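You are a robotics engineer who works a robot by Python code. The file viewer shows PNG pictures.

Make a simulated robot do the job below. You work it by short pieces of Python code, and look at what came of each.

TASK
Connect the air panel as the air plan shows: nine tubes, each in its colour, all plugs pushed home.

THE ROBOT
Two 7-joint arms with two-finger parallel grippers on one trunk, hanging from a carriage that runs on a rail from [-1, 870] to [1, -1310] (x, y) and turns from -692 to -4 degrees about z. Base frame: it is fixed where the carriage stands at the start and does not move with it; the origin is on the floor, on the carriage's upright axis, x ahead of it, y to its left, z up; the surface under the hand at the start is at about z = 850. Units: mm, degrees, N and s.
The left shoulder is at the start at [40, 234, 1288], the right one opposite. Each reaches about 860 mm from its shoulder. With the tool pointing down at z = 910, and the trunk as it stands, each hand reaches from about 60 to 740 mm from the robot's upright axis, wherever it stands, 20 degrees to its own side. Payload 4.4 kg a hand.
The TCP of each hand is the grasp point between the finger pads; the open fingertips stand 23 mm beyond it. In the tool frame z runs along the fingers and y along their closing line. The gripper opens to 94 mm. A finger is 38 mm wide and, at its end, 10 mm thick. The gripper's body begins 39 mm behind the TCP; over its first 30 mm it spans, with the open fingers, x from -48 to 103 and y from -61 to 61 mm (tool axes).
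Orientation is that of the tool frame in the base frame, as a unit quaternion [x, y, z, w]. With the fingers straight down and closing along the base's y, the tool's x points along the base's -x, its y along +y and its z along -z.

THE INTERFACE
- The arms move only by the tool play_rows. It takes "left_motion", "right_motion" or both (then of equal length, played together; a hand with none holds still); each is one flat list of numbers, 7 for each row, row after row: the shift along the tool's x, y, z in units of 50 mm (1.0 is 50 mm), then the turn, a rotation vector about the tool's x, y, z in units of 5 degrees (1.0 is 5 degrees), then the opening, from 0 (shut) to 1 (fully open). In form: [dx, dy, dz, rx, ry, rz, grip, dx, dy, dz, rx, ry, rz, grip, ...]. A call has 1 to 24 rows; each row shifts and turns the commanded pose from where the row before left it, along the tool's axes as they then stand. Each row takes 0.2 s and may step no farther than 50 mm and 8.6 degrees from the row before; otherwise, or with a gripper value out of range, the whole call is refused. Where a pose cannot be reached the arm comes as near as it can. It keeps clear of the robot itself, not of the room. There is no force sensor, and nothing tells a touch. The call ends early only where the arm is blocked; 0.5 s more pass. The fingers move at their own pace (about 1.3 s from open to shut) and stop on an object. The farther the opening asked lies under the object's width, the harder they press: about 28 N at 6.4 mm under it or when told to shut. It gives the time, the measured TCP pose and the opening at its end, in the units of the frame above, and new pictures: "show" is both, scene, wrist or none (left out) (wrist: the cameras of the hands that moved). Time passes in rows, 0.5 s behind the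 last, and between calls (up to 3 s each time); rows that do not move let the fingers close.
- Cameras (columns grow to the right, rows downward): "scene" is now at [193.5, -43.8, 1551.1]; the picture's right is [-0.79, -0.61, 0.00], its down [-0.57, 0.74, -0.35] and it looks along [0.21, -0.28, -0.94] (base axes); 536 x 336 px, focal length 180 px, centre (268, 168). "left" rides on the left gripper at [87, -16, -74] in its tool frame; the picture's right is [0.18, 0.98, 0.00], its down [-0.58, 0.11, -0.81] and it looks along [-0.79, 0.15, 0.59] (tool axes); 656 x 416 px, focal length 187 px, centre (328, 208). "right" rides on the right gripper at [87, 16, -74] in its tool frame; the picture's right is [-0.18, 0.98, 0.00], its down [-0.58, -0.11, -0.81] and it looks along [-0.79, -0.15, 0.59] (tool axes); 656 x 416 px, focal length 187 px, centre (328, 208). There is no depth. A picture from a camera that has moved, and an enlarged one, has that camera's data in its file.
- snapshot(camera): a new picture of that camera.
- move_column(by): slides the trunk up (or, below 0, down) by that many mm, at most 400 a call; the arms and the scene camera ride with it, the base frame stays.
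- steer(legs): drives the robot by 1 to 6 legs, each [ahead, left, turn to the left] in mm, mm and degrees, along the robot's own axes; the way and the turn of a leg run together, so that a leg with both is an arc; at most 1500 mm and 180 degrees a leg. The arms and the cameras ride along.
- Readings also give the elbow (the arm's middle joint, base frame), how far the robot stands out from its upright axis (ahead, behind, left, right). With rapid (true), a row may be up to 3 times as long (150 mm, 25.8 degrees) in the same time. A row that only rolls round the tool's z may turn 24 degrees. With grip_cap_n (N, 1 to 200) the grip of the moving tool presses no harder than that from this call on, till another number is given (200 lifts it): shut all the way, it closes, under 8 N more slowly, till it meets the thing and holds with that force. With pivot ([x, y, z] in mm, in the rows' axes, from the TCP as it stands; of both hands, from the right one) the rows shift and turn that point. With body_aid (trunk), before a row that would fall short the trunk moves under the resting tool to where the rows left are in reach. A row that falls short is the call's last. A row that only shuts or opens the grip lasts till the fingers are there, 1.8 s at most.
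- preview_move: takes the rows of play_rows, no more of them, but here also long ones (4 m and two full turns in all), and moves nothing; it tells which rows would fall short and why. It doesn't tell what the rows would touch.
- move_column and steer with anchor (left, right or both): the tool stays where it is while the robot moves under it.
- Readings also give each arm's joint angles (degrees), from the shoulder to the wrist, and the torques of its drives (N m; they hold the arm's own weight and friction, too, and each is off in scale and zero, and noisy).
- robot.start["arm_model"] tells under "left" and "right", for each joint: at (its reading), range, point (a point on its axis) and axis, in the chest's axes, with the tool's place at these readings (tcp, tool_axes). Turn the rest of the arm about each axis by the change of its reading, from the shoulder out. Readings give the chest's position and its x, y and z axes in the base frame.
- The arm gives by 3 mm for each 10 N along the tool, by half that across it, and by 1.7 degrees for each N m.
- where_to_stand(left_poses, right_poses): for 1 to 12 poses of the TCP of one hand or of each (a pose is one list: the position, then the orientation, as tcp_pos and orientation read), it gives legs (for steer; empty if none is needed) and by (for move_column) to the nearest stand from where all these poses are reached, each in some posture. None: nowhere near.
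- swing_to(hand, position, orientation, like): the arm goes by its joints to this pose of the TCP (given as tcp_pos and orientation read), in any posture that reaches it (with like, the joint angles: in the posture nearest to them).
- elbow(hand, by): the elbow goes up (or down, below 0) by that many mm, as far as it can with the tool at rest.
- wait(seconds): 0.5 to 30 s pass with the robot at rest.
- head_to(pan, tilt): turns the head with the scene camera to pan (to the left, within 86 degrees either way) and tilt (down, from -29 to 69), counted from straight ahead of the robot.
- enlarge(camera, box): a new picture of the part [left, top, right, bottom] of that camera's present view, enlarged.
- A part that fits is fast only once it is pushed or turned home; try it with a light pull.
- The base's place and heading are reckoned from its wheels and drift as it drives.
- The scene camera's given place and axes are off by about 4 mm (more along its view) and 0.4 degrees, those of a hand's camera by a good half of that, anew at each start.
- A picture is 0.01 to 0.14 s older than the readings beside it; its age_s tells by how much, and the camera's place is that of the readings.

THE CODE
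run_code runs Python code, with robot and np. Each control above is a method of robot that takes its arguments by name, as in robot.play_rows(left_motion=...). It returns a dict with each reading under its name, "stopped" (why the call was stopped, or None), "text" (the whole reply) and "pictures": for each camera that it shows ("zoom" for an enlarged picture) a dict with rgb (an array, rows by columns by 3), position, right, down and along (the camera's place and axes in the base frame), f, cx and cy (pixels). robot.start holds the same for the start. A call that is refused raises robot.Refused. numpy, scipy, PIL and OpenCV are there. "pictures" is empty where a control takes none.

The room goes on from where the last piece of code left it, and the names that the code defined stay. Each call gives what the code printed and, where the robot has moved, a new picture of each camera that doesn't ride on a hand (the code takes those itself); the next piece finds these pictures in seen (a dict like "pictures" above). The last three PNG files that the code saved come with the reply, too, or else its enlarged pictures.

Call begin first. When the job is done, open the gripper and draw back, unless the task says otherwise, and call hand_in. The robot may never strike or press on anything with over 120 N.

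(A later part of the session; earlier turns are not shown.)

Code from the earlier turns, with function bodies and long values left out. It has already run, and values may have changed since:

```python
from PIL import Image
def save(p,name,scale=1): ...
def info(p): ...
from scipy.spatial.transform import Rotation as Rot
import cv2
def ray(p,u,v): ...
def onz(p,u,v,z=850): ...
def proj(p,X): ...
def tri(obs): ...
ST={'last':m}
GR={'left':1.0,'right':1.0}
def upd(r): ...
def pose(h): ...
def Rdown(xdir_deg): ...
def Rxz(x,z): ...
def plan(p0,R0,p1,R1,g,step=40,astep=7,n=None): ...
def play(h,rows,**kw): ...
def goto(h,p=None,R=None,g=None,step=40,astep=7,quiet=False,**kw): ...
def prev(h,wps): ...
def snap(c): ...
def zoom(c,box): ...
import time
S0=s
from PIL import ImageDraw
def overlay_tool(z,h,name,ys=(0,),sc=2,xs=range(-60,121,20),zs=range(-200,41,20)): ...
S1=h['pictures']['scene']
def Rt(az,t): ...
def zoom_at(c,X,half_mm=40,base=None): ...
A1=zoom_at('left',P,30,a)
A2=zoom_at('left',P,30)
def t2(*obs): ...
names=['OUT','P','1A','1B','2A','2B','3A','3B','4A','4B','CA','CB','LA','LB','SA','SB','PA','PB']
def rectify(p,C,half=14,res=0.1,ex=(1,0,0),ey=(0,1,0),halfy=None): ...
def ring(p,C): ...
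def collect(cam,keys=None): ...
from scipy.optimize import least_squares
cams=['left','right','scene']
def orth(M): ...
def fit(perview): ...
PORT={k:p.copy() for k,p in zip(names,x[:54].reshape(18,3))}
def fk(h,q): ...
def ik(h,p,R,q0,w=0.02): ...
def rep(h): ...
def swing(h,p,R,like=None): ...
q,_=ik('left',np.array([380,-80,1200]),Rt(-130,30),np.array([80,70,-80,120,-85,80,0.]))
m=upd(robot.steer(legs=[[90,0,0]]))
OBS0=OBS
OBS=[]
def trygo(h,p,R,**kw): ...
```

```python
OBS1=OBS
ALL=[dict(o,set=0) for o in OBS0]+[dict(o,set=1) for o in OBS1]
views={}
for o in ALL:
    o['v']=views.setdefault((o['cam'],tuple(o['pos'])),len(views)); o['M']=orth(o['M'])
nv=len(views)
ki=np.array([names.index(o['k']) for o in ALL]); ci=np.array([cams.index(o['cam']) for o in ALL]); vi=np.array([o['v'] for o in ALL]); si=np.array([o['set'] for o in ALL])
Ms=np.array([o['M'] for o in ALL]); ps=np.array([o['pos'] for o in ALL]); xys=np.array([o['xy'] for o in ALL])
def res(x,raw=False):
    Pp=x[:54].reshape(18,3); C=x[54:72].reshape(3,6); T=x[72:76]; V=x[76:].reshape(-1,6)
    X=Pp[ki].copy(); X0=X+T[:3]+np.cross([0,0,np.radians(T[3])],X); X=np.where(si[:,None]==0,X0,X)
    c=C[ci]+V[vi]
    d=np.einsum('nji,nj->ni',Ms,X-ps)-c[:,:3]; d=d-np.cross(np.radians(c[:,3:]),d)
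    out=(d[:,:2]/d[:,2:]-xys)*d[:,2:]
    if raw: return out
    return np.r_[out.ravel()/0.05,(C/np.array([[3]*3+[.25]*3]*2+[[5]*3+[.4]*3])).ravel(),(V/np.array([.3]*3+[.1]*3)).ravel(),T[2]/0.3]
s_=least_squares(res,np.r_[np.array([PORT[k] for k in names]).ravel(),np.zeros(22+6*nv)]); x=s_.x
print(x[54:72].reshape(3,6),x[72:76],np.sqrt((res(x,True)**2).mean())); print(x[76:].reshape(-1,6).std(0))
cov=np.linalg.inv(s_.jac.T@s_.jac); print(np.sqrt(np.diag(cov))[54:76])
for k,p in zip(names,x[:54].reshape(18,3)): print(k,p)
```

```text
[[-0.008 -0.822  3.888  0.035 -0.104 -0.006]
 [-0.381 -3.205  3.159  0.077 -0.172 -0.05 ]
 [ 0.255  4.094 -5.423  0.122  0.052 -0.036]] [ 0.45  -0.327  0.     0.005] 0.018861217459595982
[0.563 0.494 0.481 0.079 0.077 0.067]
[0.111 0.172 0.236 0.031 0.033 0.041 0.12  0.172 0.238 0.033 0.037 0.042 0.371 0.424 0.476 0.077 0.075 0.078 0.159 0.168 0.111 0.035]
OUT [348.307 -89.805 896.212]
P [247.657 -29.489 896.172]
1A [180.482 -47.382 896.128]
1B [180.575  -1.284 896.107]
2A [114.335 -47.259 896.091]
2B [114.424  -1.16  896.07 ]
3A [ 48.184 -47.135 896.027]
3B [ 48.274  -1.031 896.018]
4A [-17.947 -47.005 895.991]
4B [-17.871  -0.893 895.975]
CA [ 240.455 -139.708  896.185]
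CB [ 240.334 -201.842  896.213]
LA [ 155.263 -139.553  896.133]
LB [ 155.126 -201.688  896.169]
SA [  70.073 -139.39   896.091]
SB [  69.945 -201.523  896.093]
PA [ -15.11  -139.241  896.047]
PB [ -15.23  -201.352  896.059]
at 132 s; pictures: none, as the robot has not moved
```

```python
PORT={k:p.copy() for k,p in zip(names,x[:54].reshape(18,3))}
CAL={c:x[54:72].reshape(3,6)[i].copy() for i,c in enumerate(cams)}
def fix(p,c):
    if p.get('fixed'): return p
    M=orth(np.c_[p['right'],p['down'],p['along']]); q=dict(p)
    q['raw']=(np.array(p['position']),M)
    q['position']=np.array(p['position'])+M@CAL[c][:3]
    M=M@Rot.from_rotvec(np.radians(CAL[c][3:])).as_matrix()
    q['right'],q['down'],q['along']=M.T; q['fixed']=True; q['cam']=c; q['rgb']=np.ascontiguousarray(p['rgb']).astype(np.uint8)
    return q
def snap(c): return fix(robot.snapshot(camera=c)['pictures'][c],c)
def zoom(c,box): return fix(robot.enlarge(camera=c,box=[int(round(b)) for b in box])['pictures']['zoom'],c)
A1=fix(A1,'left');A2=fix(A2,'left')
from scipy import ndimage as ndi
GEO=dict(nl=14,nr=3,ch=1.5,cr=1.9,bl=22,af=13,cl=10,c1=5,c2=4)
def frame(n):
    n=n/np.linalg.norm(n); a=np.array([0,0,1.]) if abs(n[2])<0.8 else np.array([1.,0,0])
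    e1=np.cross(a,n); e1/=np.linalg.norm(e1); return e1,np.cross(n,e1)
def parts(F,n,roll,G=GEO,e=None):
    # F = centre of the body's front face, n = nose direction
    e1,e2=e if e is not None else frame(n)
    e1=e1-n*(e1@n); e1/=np.linalg.norm(e1); e2=np.cross(n,e1)
    def circ(s,r,N=32,ph=0):
        a=np.arange(N)*2*np.pi/N+ph; return F+s*n+r*(np.outer(np.cos(a),e1)+np.outer(np.sin(a),e2))
    rb=G['af']/2/np.cos(np.pi/6)
    return [np.r_[circ(0,G['nr']),circ(G['nl']-G['ch'],G['nr']),circ(G['nl'],G['cr'])],
            np.r_[circ(0,rb,6,roll),circ(-G['bl'],rb,6,roll)],
            np.r_[circ(-G['bl'],G['c1']),circ(-G['bl']-G['cl'],G['c2'])]]
def pmask(p,col):
    f=cv2.GaussianBlur(p['rgb'],(3,3),0).astype(float)+4; R_,G_,B_=f[...,0],f[...,1],f[...,2]; S=f.sum(-1)
    br=((R_+G_)/2-B_)/S*3>0.30
    if col=='blue': m=br|(((B_-R_)/S*3>0.62)&(B_>40))
    elif col=='red': m=br|((R_-np.maximum(G_,B_))/S*3>0.5)
    else: m=br
    m=cv2.morphologyEx(m.astype(np.uint8),cv2.MORPH_CLOSE,np.ones((5,5),np.uint8))
    m=cv2.morphologyEx(m,cv2.MORPH_OPEN,np.ones((3,3),np.uint8))
    return m>0
def sil(p,prt):
    # silhouette samples as (part, i, j, t)
    uv=[proj(p,q) for q in prt]; hulls=[cv2.convexHull(u.astype(np.float32),returnPoints=False).ravel() for u in uv]
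    polys=[u[h].astype(np.float32) for u,h in zip(uv,hulls)]
    out=[]; sc=p['f']/((prt[1].mean(0)-p['position'])@p['along'])
    for k,(u,h) in enumerate(zip(uv,hulls)):
        carry=0
        for i,j in zip(h,np.roll(h,-1)):
            L=np.linalg.norm(u[i]-u[j])/sc
            ts=np.arange(carry,L,0.8); carry=(ts[-1]+0.8-L) if len(ts) else carry-L
            if k==2 and i>=32 and j>=32: continue
            for t in ts/max(L,1e-6):
                q=u[i]*(1-t)+u[j]*t
                if any(cv2.pointPolygonTest(polys[m],(float(q[0]),float(q[1])),True)>-0.3*sc for m in range(3) if m!=k): continue
                out.append((k,i,j,t))
    return out
def silpts(prt,s): return np.array([prt[k][i]*(1-t)+prt[k][j]*t for k,i,j,t in s])
def fitplug(pics,col,F0,n0,onz_=None,occl=None,G=GEO,rolls=(0,20,40),prior=None,scales=(3,1,0.3)):
    sds=[]
    for p in pics:
        m=pmask(p,col); sds.append(ndi.distance_transform_edt(~m)-ndi.distance_transform_edt(m)+np.where(m,0.5,-0.5))
    n0=np.array(n0,float)/np.linalg.norm(n0); e=frame(n0); F0=np.array(F0,float)
    def un(x):
        n=n0+x[3]/30*e[0]+x[4]/30*e[1]; return F0+x[:3],n/np.linalg.norm(n),x[5]/7
    best=None
    for r0 in rolls:
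        x=np.zeros(6); x[5]=np.radians(r0)*7
        for fs in scales:
          for rep_ in range(2):
            prt=parts(*un(x),G,e); S=[]
            for p in pics:
                s=sil(p,prt); X=silpts(prt,s); uv=proj(p,X); H,W=p['rgb'].shape[:2]
                ok=(uv[:,0]>2)&(uv[:,0]<W-2)&(uv[:,1]>2)&(uv[:,1]<H-2)
                if occl is not None: ok&=~occl(p,X)
                S.append([a for a,b in zip(s,ok) if b])
            def res(x):
                F,n,ro=un(x); prt=parts(F,n,ro,G,e); out=[]
                for p,s,sd in zip(pics,S,sds):
                    if not s: continue
                    X=silpts(prt,s); uv=proj(p,X)-0.5; sc=((X-p['position'])@p['along'])/p['f']
                    d=ndi.map_coordinates(sd,[uv[:,1],uv[:,0]],order=1,mode='nearest')*sc
                    out.append(np.sign(d)*fs*np.sqrt(np.log1p((d/fs)**2)))
                if onz_ is not None: out.append([(F[2]-onz_)*3,n[2]*60])
                if prior is not None: out.append(prior(F,n))
                return np.concatenate(out)
            so=least_squares(res,x,diff_step=None,x_scale=1,jac=lambda x:np.array([(res(x+d)-res(x-d))/0.2 for d in np.eye(6)*0.1]).T,max_nfev=15); x=so.x
        c=np.sqrt((so.fun**2).mean())
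        if best is None or c<best[0]: best=(c,x,S)
    F,n,ro=un(best[1]); return dict(F=F,n=n,roll=ro,e=e,rms=best[0],S=best[2],N=[len(s) for s in best[2]])
def draw(p,ft=None,i=0,sc=1,marks=(),G=GEO):
    im=Image.fromarray(p['rgb']); 
    if sc!=1: im=im.resize((int(im.width*sc),int(im.height*sc)),Image.LANCZOS)
    d=ImageDraw.Draw(im)
    if ft is not None:
        prt=parts(ft['F'],ft['n'],ft['roll'],G,ft['e']); s=ft['S'][i] if i is not None else sil(p,prt)
        if s:
            for u in proj(p,silpts(prt,s))*sc: d.ellipse([u[0]-1,u[1]-1,u[0]+1,u[1]+1],fill=(0,255,0))
    for X in marks:
        u=proj(p,X)*sc; d.line([u[0]-5,u[1],u[0]+5,u[1]],fill=(255,0,255)); d.line([u[0],u[1]-5,u[0],u[1]+5],fill=(255,0,255))
    return im
def sheet(ims,name,cols=2):
    W=max(i.width for i in ims);H=max(i.height for i in ims); cols=min(cols,len(ims))
    S=Image.new('RGB',(W*cols,H*((len(ims)+cols-1)//cols)))
    for k,i in enumerate(ims): S.paste(i,((k%cols)*W,(k//cols)*H))
    S.save(name)
t0=time.time()
ft=fitplug([A1,A2],'blue',[508,54,856],[0,1,0]); print({k:ft[k] for k in ('F','n','roll','rms','N')},time.time()-t0)
sheet([draw(A1,ft,0),draw(A2,ft,1),Image.fromarray(pmask(A1,'blue').astype(np.uint8)*255),Image.fromarray(pmask(A2,'blue').astype(np.uint8)*255)],'o.png')
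```

```text
{'F': array([507.488,  53.708, 855.071]), 'n': array([0.007, 1.   , 0.013]), 'roll': np.float64(-0.345612995479763), 'rms': np.float64(0.20138032009135945), 'N': [131, 150]} 4.714959621429443
at 132 s; pictures: o.png
```

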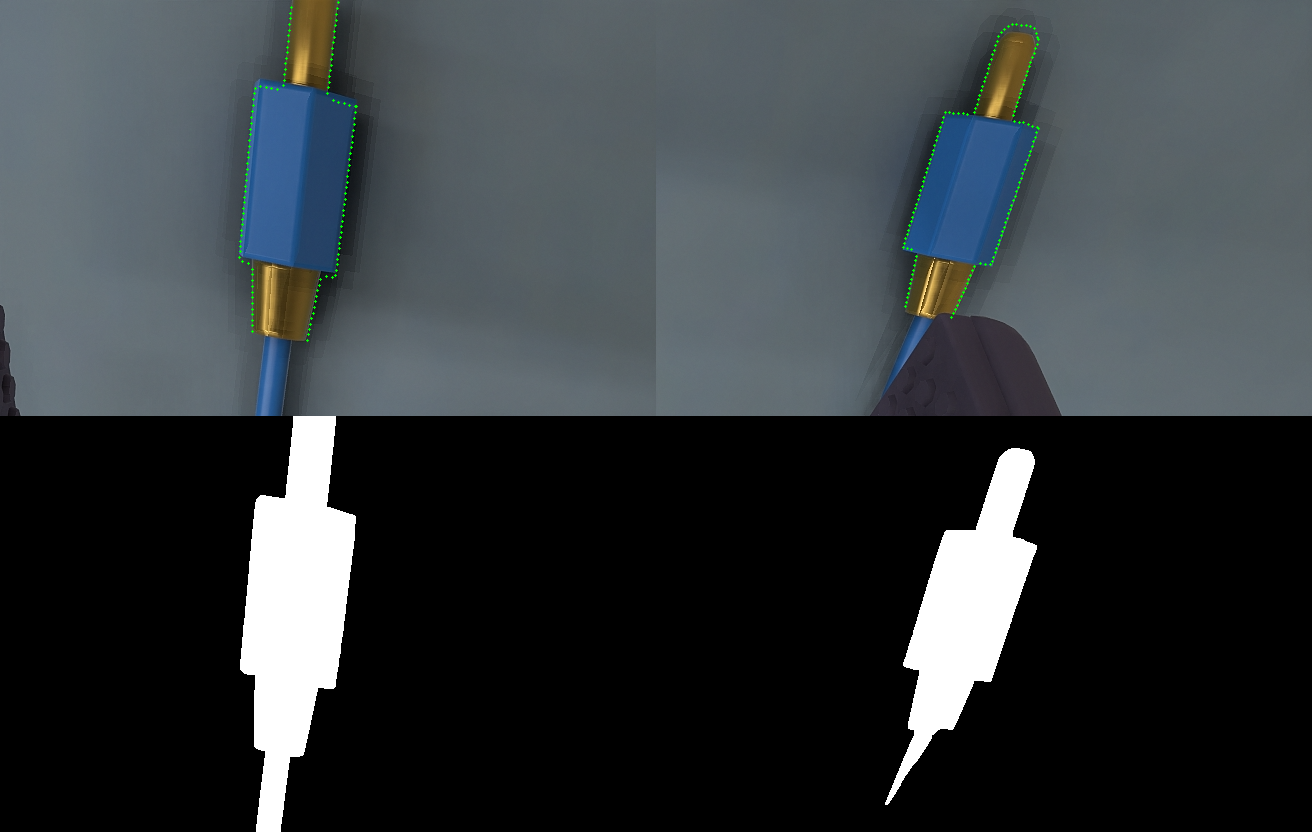

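```python
GEO['nl']=13
def show(ft): return dict(F=ft['F'].round(2),n=ft['n'].round(3),roll=round(float(np.degrees(ft['roll'])),1),rms=round(float(ft['rms']),3),N=ft['N'])
def fine(h,p,R,tol=0.6,it=3,**kw):
    for i in range(it):
        r=goto(h,p,R,quiet=True,**kw); p1,R1=pose(h)
        if r['stopped'] or (np.linalg.norm(p1-p)<tol and np.degrees((R.inv()*R1).magnitude())<0.4): break
    print(h,'fine',p1,'err',(p1-p).round(1),'ang',round(np.degrees((R.inv()*R1).magnitude()),2),'gap',r[h+'_finger_gap'],'J',r[h+'_joint angles'])
    return r
def az(v): return np.degrees(np.arctan2(v[1],v[0]))
s=snap('scene'); print(onz(s,96,235,857),onz(s,104,155,857))
z=zoom_at('scene',onz(s,96,235,857),40,s)
ft=fitplug([z],'red',onz(s,96,235,857)+[0,11,0],[0,1,0],onz_=857,rolls=(0,)); print(show(ft))
F,n=ft['F'],ft['n']; R=Rdown(az(-n))
trygo('left',F+[-60,0,100],R); a1=zoom_at('left',F-n*9,35)
trygo('left',F+[30,20,60],R); a2=zoom_at('left',F-n*9,35)
ft2=fitplug([a1,a2],'red',F,n); print(show(ft2))
sheet([draw(z,ft),draw(snap('left')),draw(a1,ft2,0),draw(a2,ft2,1)],'o.png')
```

```text
[625.593  38.167 857.   ] [ 704.099 -283.37   857.   ]
{'F': array([620.68,  50.12, 857.  ]), 'n': array([-0.22 ,  0.975,  0.002]), 'roll': -4.1, 'rms': 0.234, 'N': [142]}
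left at [561.4  49.7 956.9] err [ 0.7 -0.4 -0.1] ang 0.18 gap 93.8 J [85.5, 112.4, -116.6, 121.1, -105.5, 62.9, 24.5] elb [590.8, 335.1, 1274.8]
left at [649.2  70.9 916.3] err [-1.5  0.8 -0.7] ang 0.38 gap 93.8 J [83.3, 110.3, -121.0, 103.3, -97.4, 53.3, 7.8] elb [595.5, 326.2, 1276.3]
{'F': array([619.21,  50.68, 857.35]), 'n': array([-0.235,  0.972,  0.004]), 'roll': 33.9, 'rms': 0.198, 'N': [146, 131]}
at 135 s; pictures: scene, o.png
```

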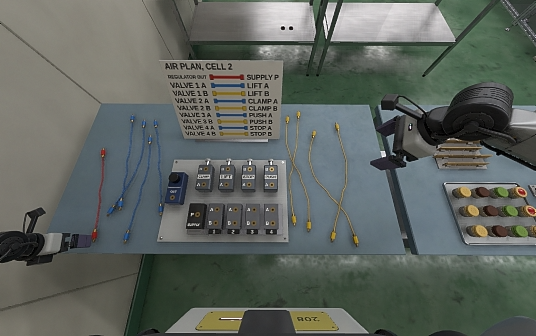

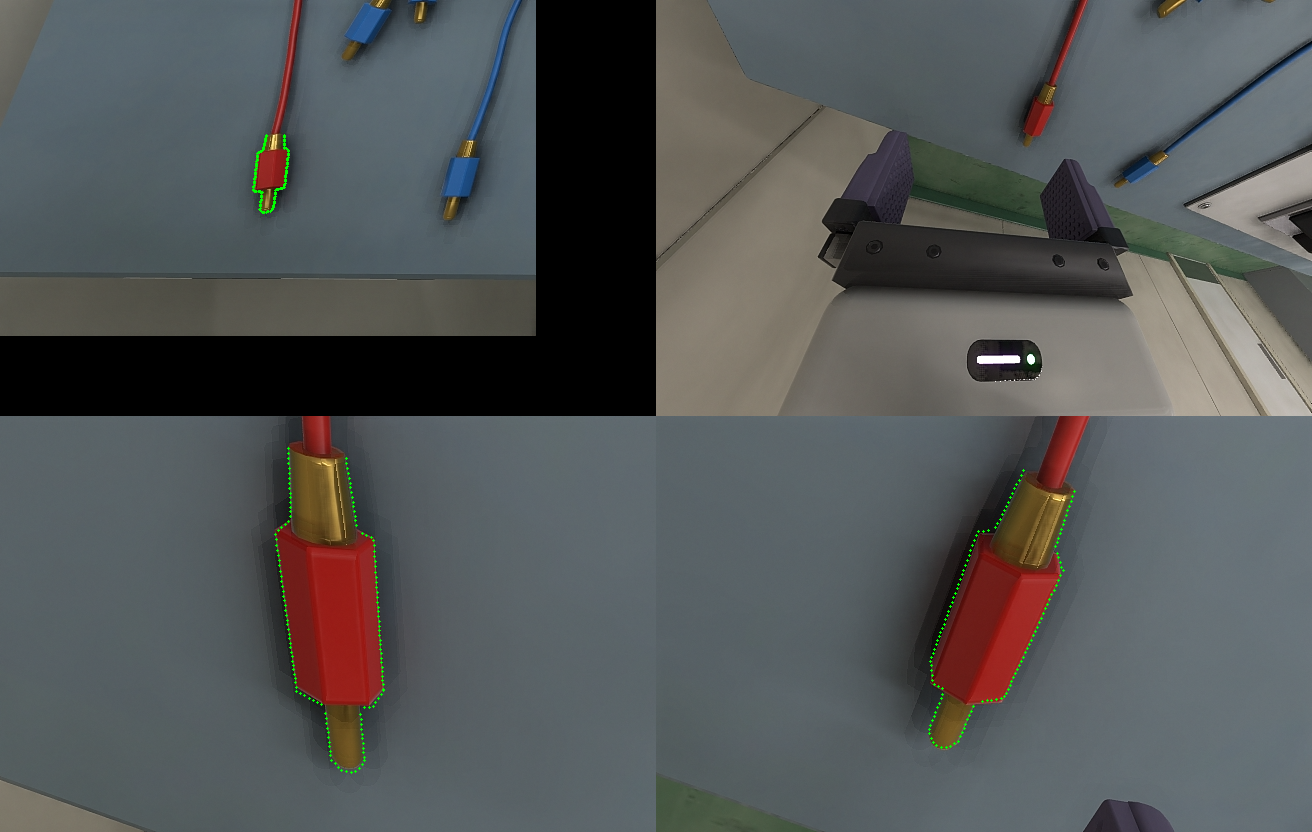

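```python
def intool(h,X):
    p,R=pose(h); return R.inv().apply(np.array(X)-p)
def totool(h,ft):
    p,R=pose(h); return R.inv().apply(ft['F']-p),R.inv().apply(ft['n'])
def fromtool(h,F,n):
    p,R=pose(h); return p+R.apply(F),R.apply(n)
def grip(h,g,**kw):
    GR[h]=g; r=play(h,[[0]*6+[g]],**kw); print(h,'gap',r[h+'_finger_gap'],r['stopped']); return r
F,n=ft2['F'].copy(),ft2['n']; F[2]=857; R=Rdown(az(-n)); T=F-R.apply([20.3,0,17.5])
goto('left',T+[0,0,25],R,g=0.32); fine('left',T+[0,0,8],R)
a=zoom_at('left',F-n*9,35); f3=fitplug([a],'red',F,n,onz_=857,rolls=(30,)); print(show(f3),totool('left',f3))
p,Rr=pose('left'); g=ST['last']['left_finger_gap']/2
sheet([draw(a,f3,marks=[p+Rr.apply([xx,yy,23]) for xx in (19,-19) for yy in (g,-g)]),draw(zoom_at('scene',F,40))],'o.png')
```

```text
left at [614.6  69.3 899. ] err [ 0.2 -1.1 -0.5] ang 0.14 gap 30.2 J [81.5, 108.6, -123.6, 108.2, -102.5, 49.8, 16.8] elb [596.8, 317.1, 1277.7]
left fine [614.5  70.8 882.6] err [0.1 0.4 0.1] ang 0.48 gap 30.2 J [80.9, 106.3, -126.4, 106.0, -101.6, 46.2, 16.8]
{'F': array([621.61,  49.37, 856.94]), 'n': array([-0.236,  0.972, -0.002]), 'roll': 35.2, 'rms': 0.215, 'N': [123]} (array([22.634, -2.022, 25.535]), array([-1.   , -0.   ,  0.007]))
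at 137 s; pictures: scene, o.png
```

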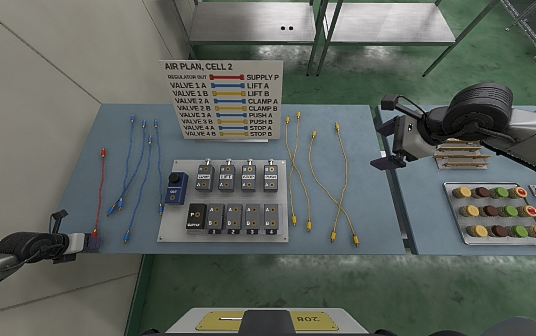

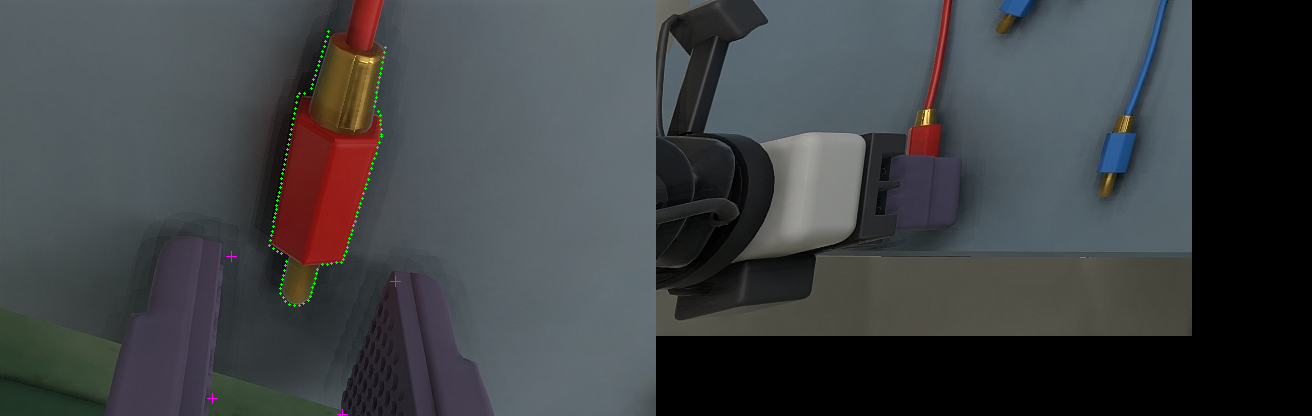

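```python
MNT={}
for c in ('left','right'):
    seen_={}
    for o in ALL:
        if o['cam']==c: seen_[o['v']]=o
    T_=np.array([o['tcp'][1].inv().apply(o['pos']-o['tcp'][0]) for o in seen_.values()])
    Rs_=Rot.from_matrix([o['tcp'][1].inv().as_matrix()@o['M'] for o in seen_.values()])
    print(c,T_.round(1).T,np.degrees((Rs_.mean().inv()*Rs_).magnitude()).round(2))
    MNT[c]=(np.median(T_,0),Rs_.mean().as_matrix())
print(MNT)
print(intool('left',a['raw'][0]))
w=upd(robot.wait(seconds=0.5)); rep('left'); b=snap('left'); print(b['raw'][0],a['raw'][0],intool('left',b['raw'][0]))
print(robot.snapshot(camera='left').keys())
```

```text
left [[ 85.8  85.9  86.2  87.6  87.9  86.1  86.6  87.1  87.8  86.   87.   86.7  86.8  87.2  87.2]
 [-14.5 -16.2 -15.5 -15.3 -15.8 -16.9 -17.8 -16.6 -15.2 -18.6 -16.2 -17.  -17.1 -16.  -15.9]
 [-76.3 -74.5 -75.5 -74.2 -74.5 -73.6 -74.6 -72.7 -73.9 -73.7 -74.7 -75.2 -74.  -74.  -74.1]] [0.24 0.12 0.07 0.17 0.06 0.14 0.11 0.15 0.15 0.22 0.13 0.16 0.13 0.2  0.11]
right [[ 88.2  86.9  87.4  88.3  87.1  88.7  87.9  85.5  85.7  86.7  85.6  87.5]
 [ 17.1  16.9  15.   15.4  15.8  15.8  16.6  14.6  13.5  15.3  16.6  14.2]
 [-72.  -72.5 -73.6 -73.2 -74.1 -72.5 -73.7 -73.8 -75.1 -73.5 -72.3 -73.5]] [0.2  0.12 0.06 0.07 0.15 0.11 0.16 0.16 0.08 0.17 0.11 0.1 ]
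{'left': (array([ 86.78 , -16.162, -74.244]), array([[ 0.184, -0.582, -0.792],
       [ 0.983,  0.109,  0.148],
       [ 0.   , -0.806,  0.592]])), 'right': (array([ 87.235,  15.601, -73.507]), array([[-0.184, -0.581, -0.793],
       [ 0.983, -0.109, -0.148],
       [-0.001, -0.806,  0.591]]))}
[ 87.916 -17.712 -72.762]
left [614.6, 70.7, 882.6] [0.786, -0.618, -0.003, 0.002] J [80.9, 106.3, -126.4, 106.0, -101.7, 46.2, 16.8] elb [599.3, 299.5, 1273.5] gap 30.2 stop None
[653.  -10.9 954.8] [653.  -10.7 954.8] [ 88.194 -17.567 -72.52 ]
dict_keys(['stopped', 'text', 'taken', 'pictures'])
at 138 s; pictures: scene
```

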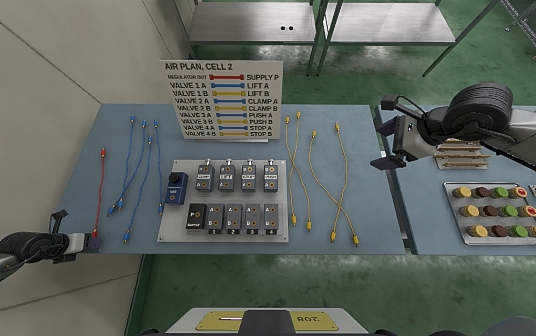

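```python
MNT={'left':(np.array([86.95,-15.9,-73.9]),MNT['left'][1]),'right':(np.array([86.95,15.9,-73.9]),MNT['right'][1])}
def mount(h):
    t,M=MNT[h]; return t+M@CAL[h][:3], M@Rot.from_rotvec(np.radians(CAL[h][3:])).as_matrix()
def setcam(p,t,M):
    q=dict(p); q['position']=np.array(t); q['right'],q['down'],q['along']=M.T; return q
def tpic(p): return setcam(p,*mount(p['cam']))
def reading(h):
    r=ST['last']; return np.array(r[h+'_tcp_pos'],float), Rot.from_quat(r[h+'_orientation'])
EST={h:reading(h) for h in ('left','right')}
def pose(h): return EST[h][0].copy(),EST[h][1]
def blend(h,m,k):
    p,R=EST[h]; e=m[0]-p; rv=(R.inv()*m[1]).as_rotvec()
    if np.linalg.norm(e)>3.5 or np.degrees(np.linalg.norm(rv))>1.2: k=max(k,0.8)
    EST[h]=(p+k*e,R*Rot.from_rotvec(k*rv))
def reseed(*hs):
    for h in hs or ('left','right'): EST[h]=reading(h)
def campose(p):
    t,M=MNT[p['cam']]; R=Rot.from_matrix(p['raw'][1]@M.T); return p['raw'][0]-R.apply(t),R
def wpic(p):
    # hand picture placed by the filtered tool pose
    h=p['cam']; P,R=pose(h); t,M=mount(h); return setcam(p,P+R.apply(t),R.as_matrix()@M)
def integ(h,rows):
    p,R=EST[h]; L=0
    for w in rows:
        p=p+R.apply(np.array(w[:3])*50); R=R*Rot.from_rotvec(np.radians(np.array(w[3:6])*5)); L+=np.linalg.norm(w[:3])*50+np.linalg.norm(w[3:6])*15
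    EST[h]=(p,R); return L
def play2(rowsd,**kw):
    N=len(next(iter(rowsd.values()))); r=None
    for i in range(0,N,24):
        r=upd(robot.play_rows(**{h+'_motion':[float(x) for row in rows[i:i+24] for x in row] for h,rows in rowsd.items()},**kw))
        if r['stopped']:
            print('STOPPED',r['stopped']); reseed(*rowsd); break
        for h,rows in rowsd.items():
            L=integ(h,rows[i:i+24])
            if L>0.05: blend(h,reading(h),0.6 if L>120 else 0.3)
    return r
def play(h,rows,**kw): return play2({h:rows},**kw)
def goto(h,p=None,R=None,g=None,step=40,astep=7,quiet=False,**kw):
    p0,R0=pose(h)
    if p is None: p=p0
    if R is None: R=R0
    if g is not None: GR[h]=g
    r=play(h,plan(p0,R0,p,R,GR[h],step,astep),**kw)
    p1,R1=reading(h)
    if not quiet: print(h,'at',p1,'err',(p1-p).round(1),'ang',round(np.degrees((R.inv()*R1).magnitude()),2),'gap',r[h+'_finger_gap'],'J',[int(v) for v in r[h+'_joint angles']],'elb',[int(v) for v in r[h+'_elbow']])
    return r
def swing(h,p,R,like=None):
    kw=dict(hand=h,position=[float(v) for v in p],orientation=[float(v) for v in R.as_quat()])
    if like is not None: kw['like']=[float(v) for v in like]
    try: upd(robot.swing_to(**kw)); reseed(h); rep(h); return True
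    except robot.Refused as e: print('refused',e); return False
blend('left',campose(a),0.5)
aw=wpic(a); f3=fitplug([aw],'red',F,n,onz_=857,rolls=(30,)); print(show(f3),totool('left',f3))
f4=fitplug([tpic(a)],'red',*totool('left',f3),rolls=(0,20,40)); print(show(f4))
g=ST['last']['left_finger_gap']/2
draw(tpic(a),f4,sc=2,marks=[[xx,yy,23] for xx in (19,-19) for yy in (g,-g,g+10,-g-10)]).save('o.png')
```

```text
{'F': array([620.37,  50.09, 856.94]), 'n': array([-0.235,  0.972, -0.002]), 'roll': 34.4, 'rms': 0.201, 'N': [123]} (array([20.921, -0.005, 24.905]), array([-1.   , -0.001,  0.004]))
{'F': array([18.43,  0.99, 28.66]), 'n': array([-1.   ,  0.001, -0.011]), 'roll': -9.9, 'rms': 0.159, 'N': [123]}
at 138 s; pictures: o.png
```

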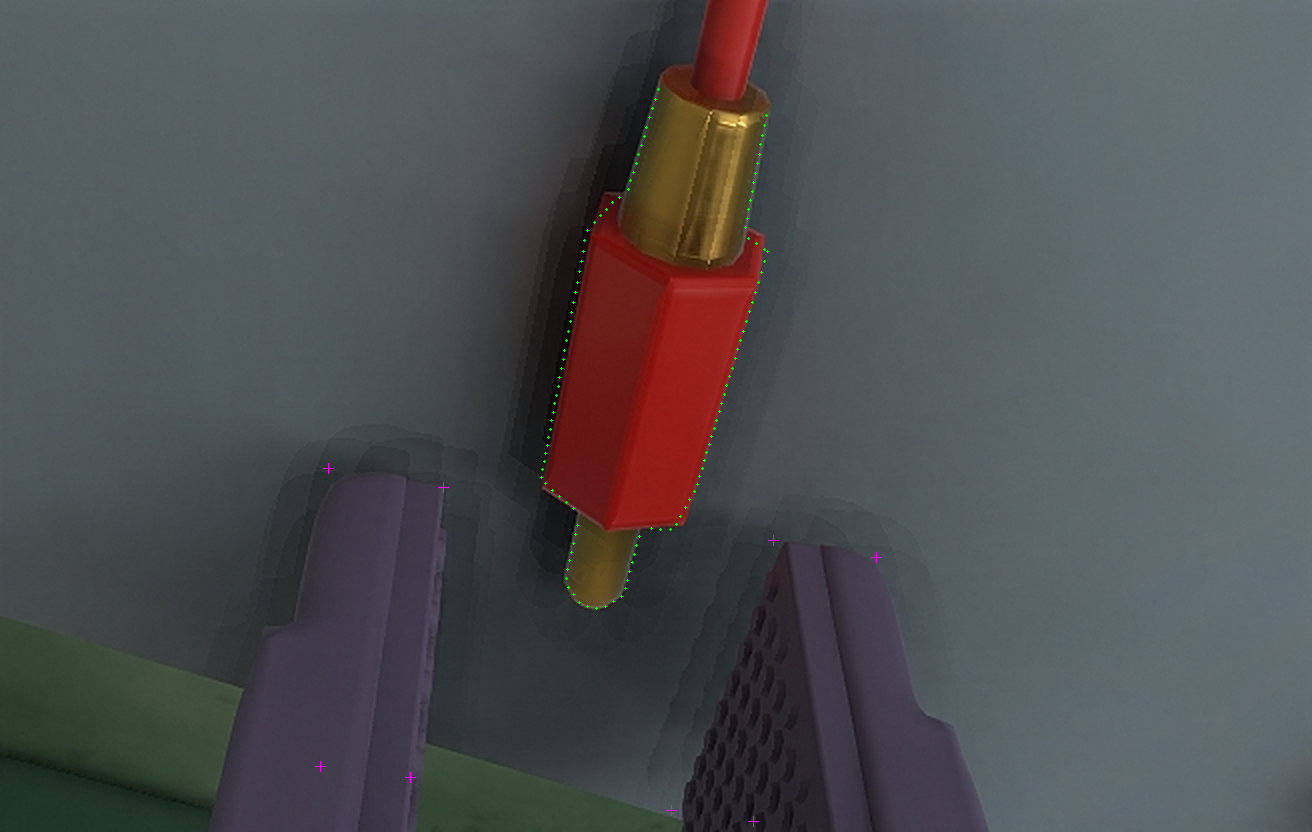

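```python
F,n=f3['F'].copy(),f3['n']; F[2]=857; R=Rdown(az(-n)); T=F-R.apply([20.3,0,17.5])
goto('left',T,R); grip('left',0.0)
a0=zoom_at('left',F-n*9,35)
goto('left',T+[0,-5,60],R,step=20)
a=zoom_at('left',fromtool('left',[28,0,17.5],[-1,0,0])[0],35)
f4=fitplug([tpic(a)],'red',[20.3,0,17.5],[-1,0,0],prior=lambda F,n:[F[1]*2,n[1]*40]); print(show(f4))
sheet([draw(a0),draw(tpic(a),f4),draw(snap('left')),draw(zoom_at('scene',F+[0,-100,30],150))],'o.png')
```

```text
left at [614.3  70.2 875.5] err [-1.3  0.4  1. ] ang 0.58 gap 30.2 J [80, 105, -127, 105, -102, 44, 18] elb [602, 297, 1275]
left gap 5.0 None
left at [615.2  64.4 935.5] err [-0.4 -0.4  1. ] ang 0.01 gap 4.9 J [79, 111, -115, 111, -100, 55, 15] elb [591, 331, 1284]
{'F': array([19.78,  0.41, 18.58]), 'n': array([-0.999, -0.005,  0.039]), 'roll': 38.4, 'rms': 0.238, 'N': [116]}
at 141 s; pictures: scene, o.png
```

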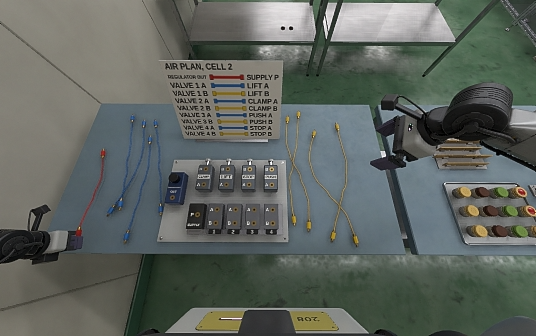

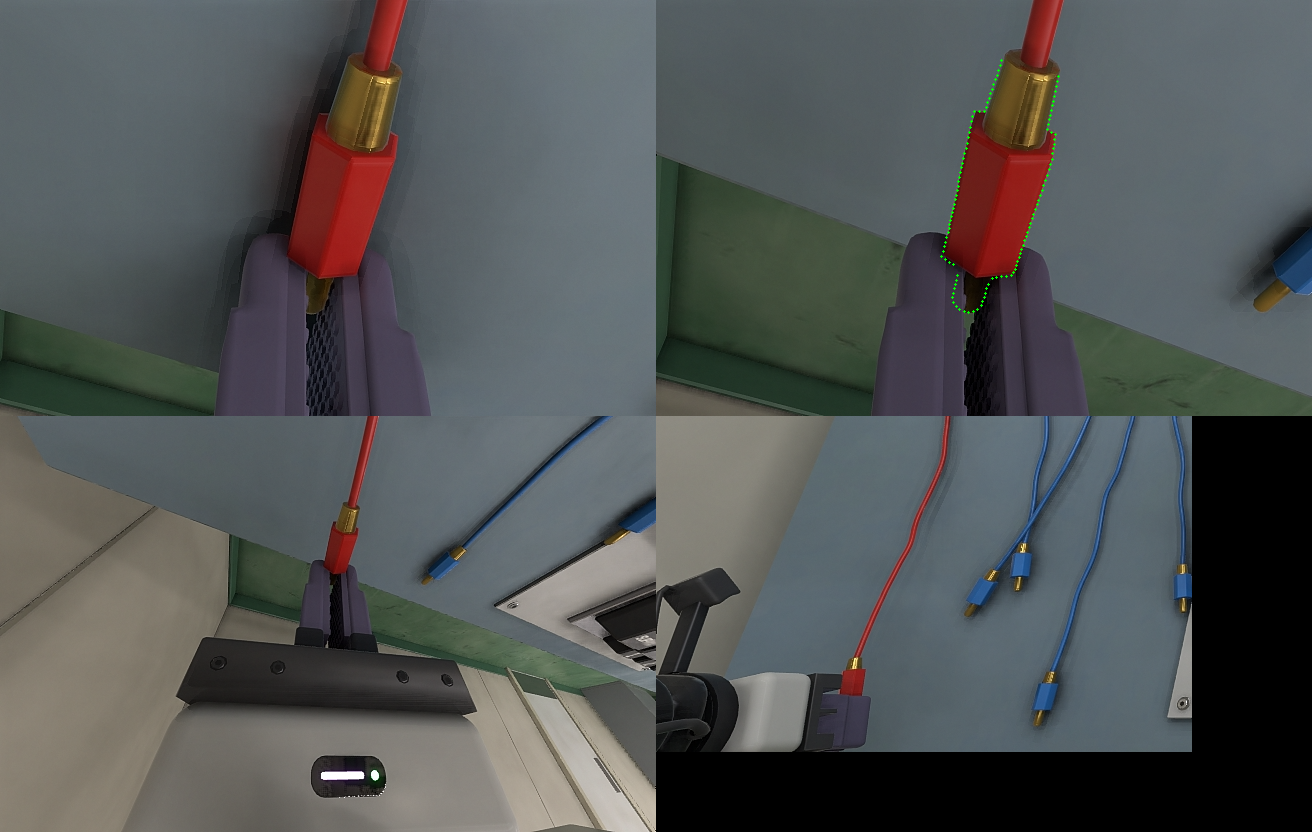

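```python
goto('left',[600,20,1030],R,step=25)
trygo('right',[100,-130,1120],Rt(0,50)); trygo('right',[330,-130,1070],Rt(0,85))
b=snap('right'); s=snap('scene')
sheet([draw(b),draw(zoom_at('right',[660,-130,930],140,b)),draw(snap('left')),draw(zoom_at('scene',[660,-130,930],180))],'o.png')
```

```text
left at [ 599.6   20.6 1029.5] err [-0.4  0.6 -0.5] ang 0.11 gap 4.9 J [82, 112, -100, 116, -95, 73, 17] elb [594, 333, 1288]
right at [  99.8 -127.8 1120. ] err [-0.2  2.2  0. ] ang 0.26 gap 94.0 J [87, 22, -98, 119, -107, 34, 13] elb [-348, -139, 1267]
right at [ 328.6 -129.4 1070.5] err [-1.4  0.6  0.5] ang 0.19 gap 94.0 J [61, -6, -91, 83, -129, 3, 11] elb [-158, -106, 1109]
at 147 s; pictures: scene, o.png
```

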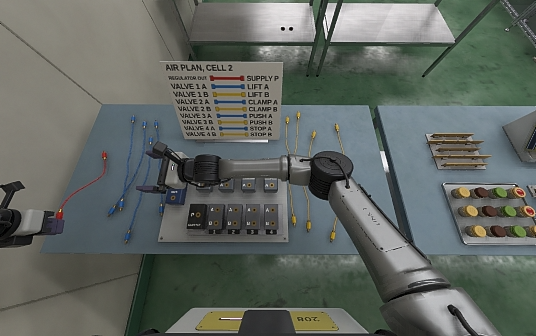

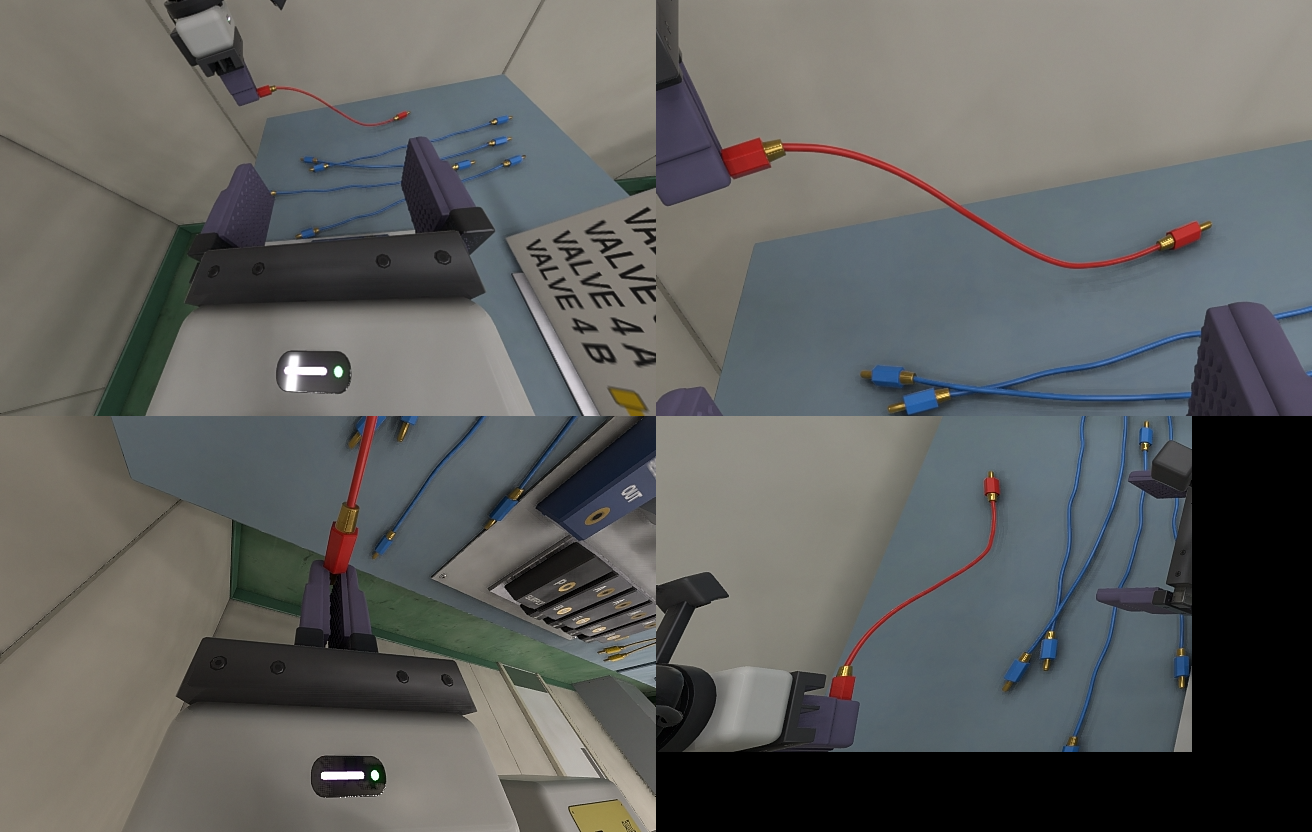

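```python
trygo('right',[100,-130,1120],Rt(0,50)); trygo('right',[-100,-170,1150],Rt(0,30)); trygo('right',[-300,-170,1150],Rt(-20,20))
s=snap('scene'); S1f=fix(S1,'scene'); S0f=fix(S0,'scene')
print('board top L',tri([(S0f,193.6,121.2),(S1f,166,43.8)]),'R',tri([(S0f,279,122),(S1f,282.5,44.8)]))
print('board bot L',tri([(S0f,204,173.5),(S1f,188,122.3)]),'R',tri([(S0f,277,174),(S1f,279,123)]))
def topview(p,x0,x1,y0,y1,z=855,res=0.7,grid=50):
    C=[(x0+x1)/2,(y0+y1)/2,z]
    im,gx,gy=rectify(p,C,(x1-x0)/2,res,(-1,0,0),(0,1,0),(y1-y0)/2)
    im=Image.fromarray(im); d=ImageDraw.Draw(im)
    for x_ in range(int(np.ceil(x0/grid))*grid,int(x1)+1,grid):
        u=(x1-x_)/res; d.line([u,0,u,6],fill='white'); d.text((u+2,6),str(x_),fill='white')
        for y_ in range(int(np.ceil(y0/grid))*grid,int(y1)+1,grid):
            v=(y_-y0)/res; d.ellipse([u-1,v-1,u+1,v+1],fill='white')
    for y_ in range(int(np.ceil(y0/grid))*grid,int(y1)+1,grid):
        v=(y_-y0)/res; d.line([0,v,6,v],fill='white'); d.text((8,v-5),str(y_),fill='white')
    return im
def zbox(c,pts,base=None):
    p=base or snap(c); uv=proj(p,np.array(pts,float)); H,W=p['rgb'].shape[:2]
    lo=np.maximum(uv.min(0),0); hi=np.minimum(uv.max(0),[W,H]); return zoom(c,[*lo,*hi])
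def topz(x0,x1,y0,y1,z=855,res=0.7):
    base=snap('scene'); ims=[]; ny=max(1,int(round((y1-y0)/330))); ys=np.linspace(y0,y1,ny+1)
    ps=[zbox('scene',[[x_,y_,z] for x_ in (x0-8,x1+8) for y_ in (ys[i]-8,ys[i+1]+8)],base) for i in range(ny)]
    out=None
    for i,p in enumerate(ps):
        im=np.array(topview(p,x0,x1,y0,y1,z,res))
        if out is None: out=im
        else: k=int((ys[i]-y0)/res); out[k:]=im[k:]
    return Image.fromarray(out)
sheet([topz(330,780,-520,110),topz(-400,50,-520,110)],'o.png')
```

```text
right at [ 100.2 -130.9 1118.2] err [ 0.2 -0.9 -1.8] ang 0.3 gap 94.0 J [87, 22, -99, 118, -107, 32, 14] elb [-345, -138, 1269]
right at [-101.  -171.8 1150.7] err [-1.  -1.8  0.7] ang 0.26 gap 94.0 J [100, 46, -102, 122, -77, 53, -18] elb [-486, -60, 1331]
right at [-300.6 -171.2 1151.3] err [-0.6 -1.2  1.3] ang 0.27 gap 94.0 J [104, 72, -104, 123, -79, 68, -21] elb [-584, 76, 1318]
board top L (array([ 366.438, -507.759, 1117.282]), [0.98, 0.98]) R (array([ -49.646, -506.74 , 1115.799]), [1.11, 1.11])
board bot L (array([ 362.98 , -350.361,  871.4  ]), [1.58, 1.58]) R (array([ -48.879, -357.422,  857.895]), [0.52, 0.52])
at 152 s; pictures: scene, o.png
```

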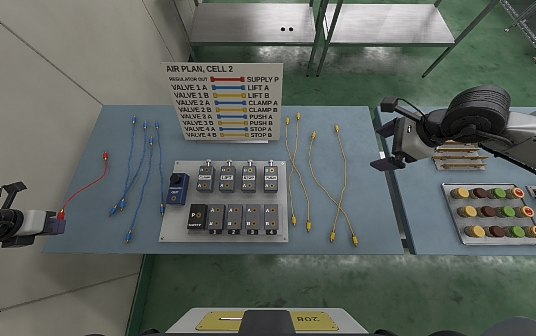

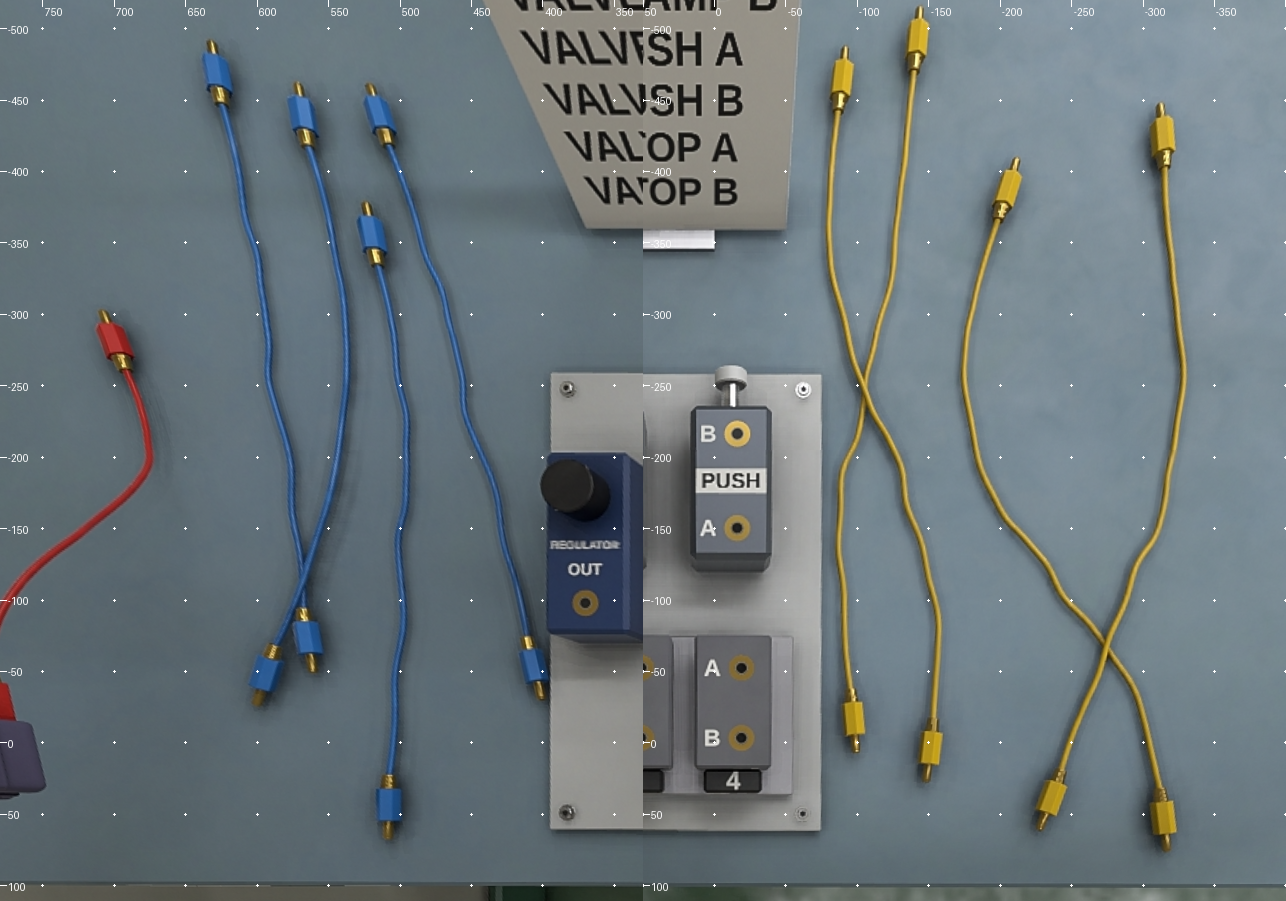

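```python
m=upd(robot.steer(legs=[[0,0,15]],anchor='left')); reseed(); print(m['text'])
def path(h,wps,**kw):
    t=prev(h,wps)
    if 'every row' not in t: print('NOT REACHABLE',h,t); return False
    p0,R0=pose(h); rows=[]
    for p,R in wps:
        rows+=plan(p0,R0,p,R,GR[h],kw.get('step',40),kw.get('astep',7)); p0,R0=np.array(p,float),R
    r=play(h,rows); p1,R1=reading(h)
    print(h,'at',p1,'err',(p1-p0).round(1),'ang',round(np.degrees((R0.inv()*R1).magnitude()),2),'gap',r[h+'_finger_gap'],'J',[int(v) for v in r[h+'_joint angles']],'elb',[int(v) for v in r[h+'_elbow']])
    return not r['stopped']
FA=np.array([20.0,0,18.3])
def atF(F,R,Ft): return (np.array(F,float)-R.apply(Ft),R)
H=np.array([520,40,985.])
path('left',[atF([580,20,1000],Rt(-100,30),FA),atF([550,30,990],Rt(-125,60),FA),atF(H,Rt(-150,90),FA)],step=20,astep=5)
a=zoom_at('left',fromtool('left',[28,0,17.5],[-1,0,0])[0],35)
f4=fitplug([tpic(a)],'red',FA,[-1,0,0],prior=lambda F,n:[F[1]*2,n[1]*40]); print(show(f4))
sheet([draw(snap('left')),draw(tpic(a),f4),draw(zoom_at('scene',[580,-60,950],180))],'o.png')
```

```text
clock: 154.6
left_tcp_pos: [599.2, 19.5, 1029.5]
left_orientation: [0.787, -0.617, 0.0, -0.001]
left_finger_gap: 4.9
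left_joint angles: [85.1, 87.9, -100.5, 109.7, -95.7, 75.7, 21.1]
left_joint torques: [7.83, 2.12, 10.16, -1.62, -0.03, 0.02, -0.03]
left_elbow: [605.8, 335.9, 1274.4]
right_tcp_pos: [-178.2, -234.8, 1151.7]
right_orientation: [0.984, -0.042, 0.172, 0.009]
right_finger_gap: 94.0
right_joint angles: [105.4, 72.7, -104.5, 123.7, -79.3, 69.0, -21.0]
right_joint torques: [13.25, -3.86, 7.24, 0.69, 0.18, -0.47, 0.12]
right_elbow: [-516.1, -66.6, 1316.4]
trunk travel left (down, up): [-422.0, 348.0]
robot x, y, heading: [0.5, 259.6, -74.5]
stands out: [503.0, 94.0, 673.0, 657.0]
chest position: [-2.2, 256.6, 1286.3]
chest axes: [[0.2618, -0.9651, 0.0001], [0.9651, 0.2618, -0.0001], [0.0001, 0.0001, 1.0]]
head pan, tilt: [0.0, 68.8]
left at [535.9  51.4 964.6] err [ 0.1  2.2 -0.4] ang 0.16 gap 4.9 J [66, 80, -122, 83, 17, 80, -147] elb [607, 302, 1233]
{'F': array([19.17,  0.47, 19.55]), 'n': array([-0.998, -0.001,  0.059]), 'roll': -23.1, 'rms': 0.223, 'N': [113]}
at 160 s; pictures: scene, o.png
```

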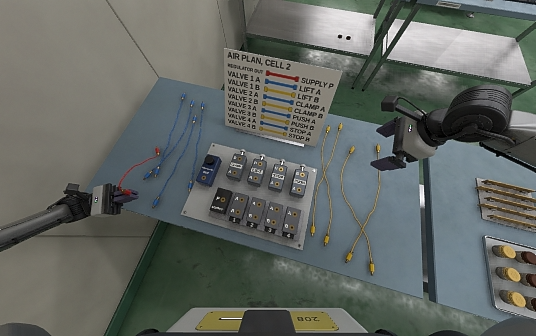

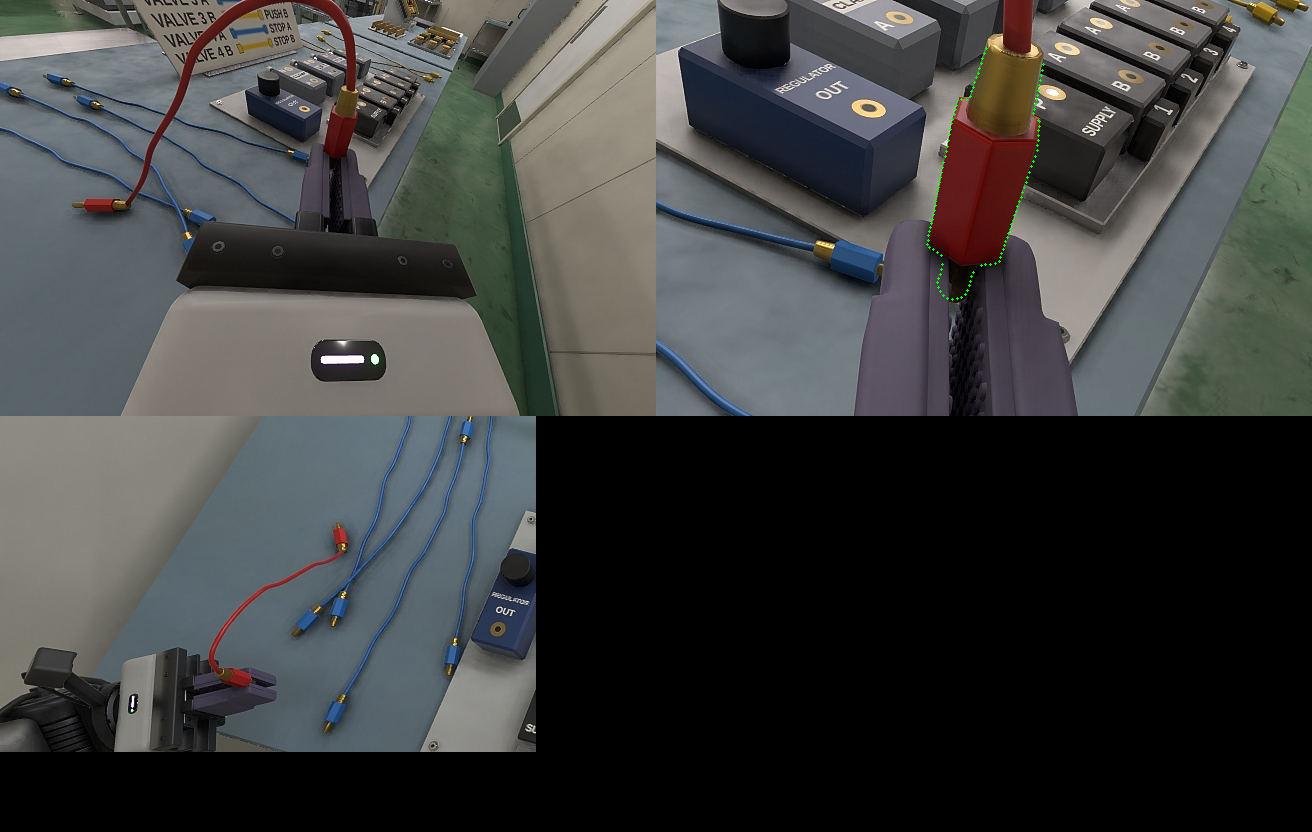

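```python
AL=35; sa,ca=np.sin(np.radians(AL)),np.cos(np.radians(AL))
nB=np.array([-sa,0,ca]); uB=np.array([ca,0,sa]); FB=np.array([-19,0,23])+3.5*nB+6*uB
def Bpose(F,n,azB,Ft=FB,nt=nB):
    R=Rt(azB,AL); v=R.apply(nt); ax=np.cross(v,n); 
    R=Rot.from_rotvec(ax/max(np.linalg.norm(ax),1e-9)*np.arctan2(np.linalg.norm(ax),v@n))*R
    return np.array(F)-R.apply(Ft),R
Fw,nw=fromtool('left',f4['F'],f4['n']); print(Fw,nw)
pB,RB=Bpose(Fw,nw,-15); pre=pB-RB.apply([0,0,70]); print(pre)
GR['right']=0.55
path('right',[([50,-160,1130],Rt(-15,30)),([330,0,1080],RB),(pre,RB)])
b=zoom_at('right',Fw-nw*12,35)
sheet([draw(snap('right')),draw(wpic(b),marks=[Fw,Fw-22*nw,Fw-32*nw]),draw(snap('left')),draw(zoom_at('scene',Fw,120))],'o.png')
```

```text
[518.704  41.166 983.938] [-0.05  -0.032 -0.998]
[ 481.011   55.432 1076.116]
NOT REACHABLE right right hand would fall short: row 3 (row 3: joint 2 at its end (1 is at the shoulder); short by 79.0 mm and 0.0 degrees; no clear posture reaches the last pose from here; with body_aid the robot looks for a place from which the rows are in reach)
at 160 s; pictures: scene, o.png
```

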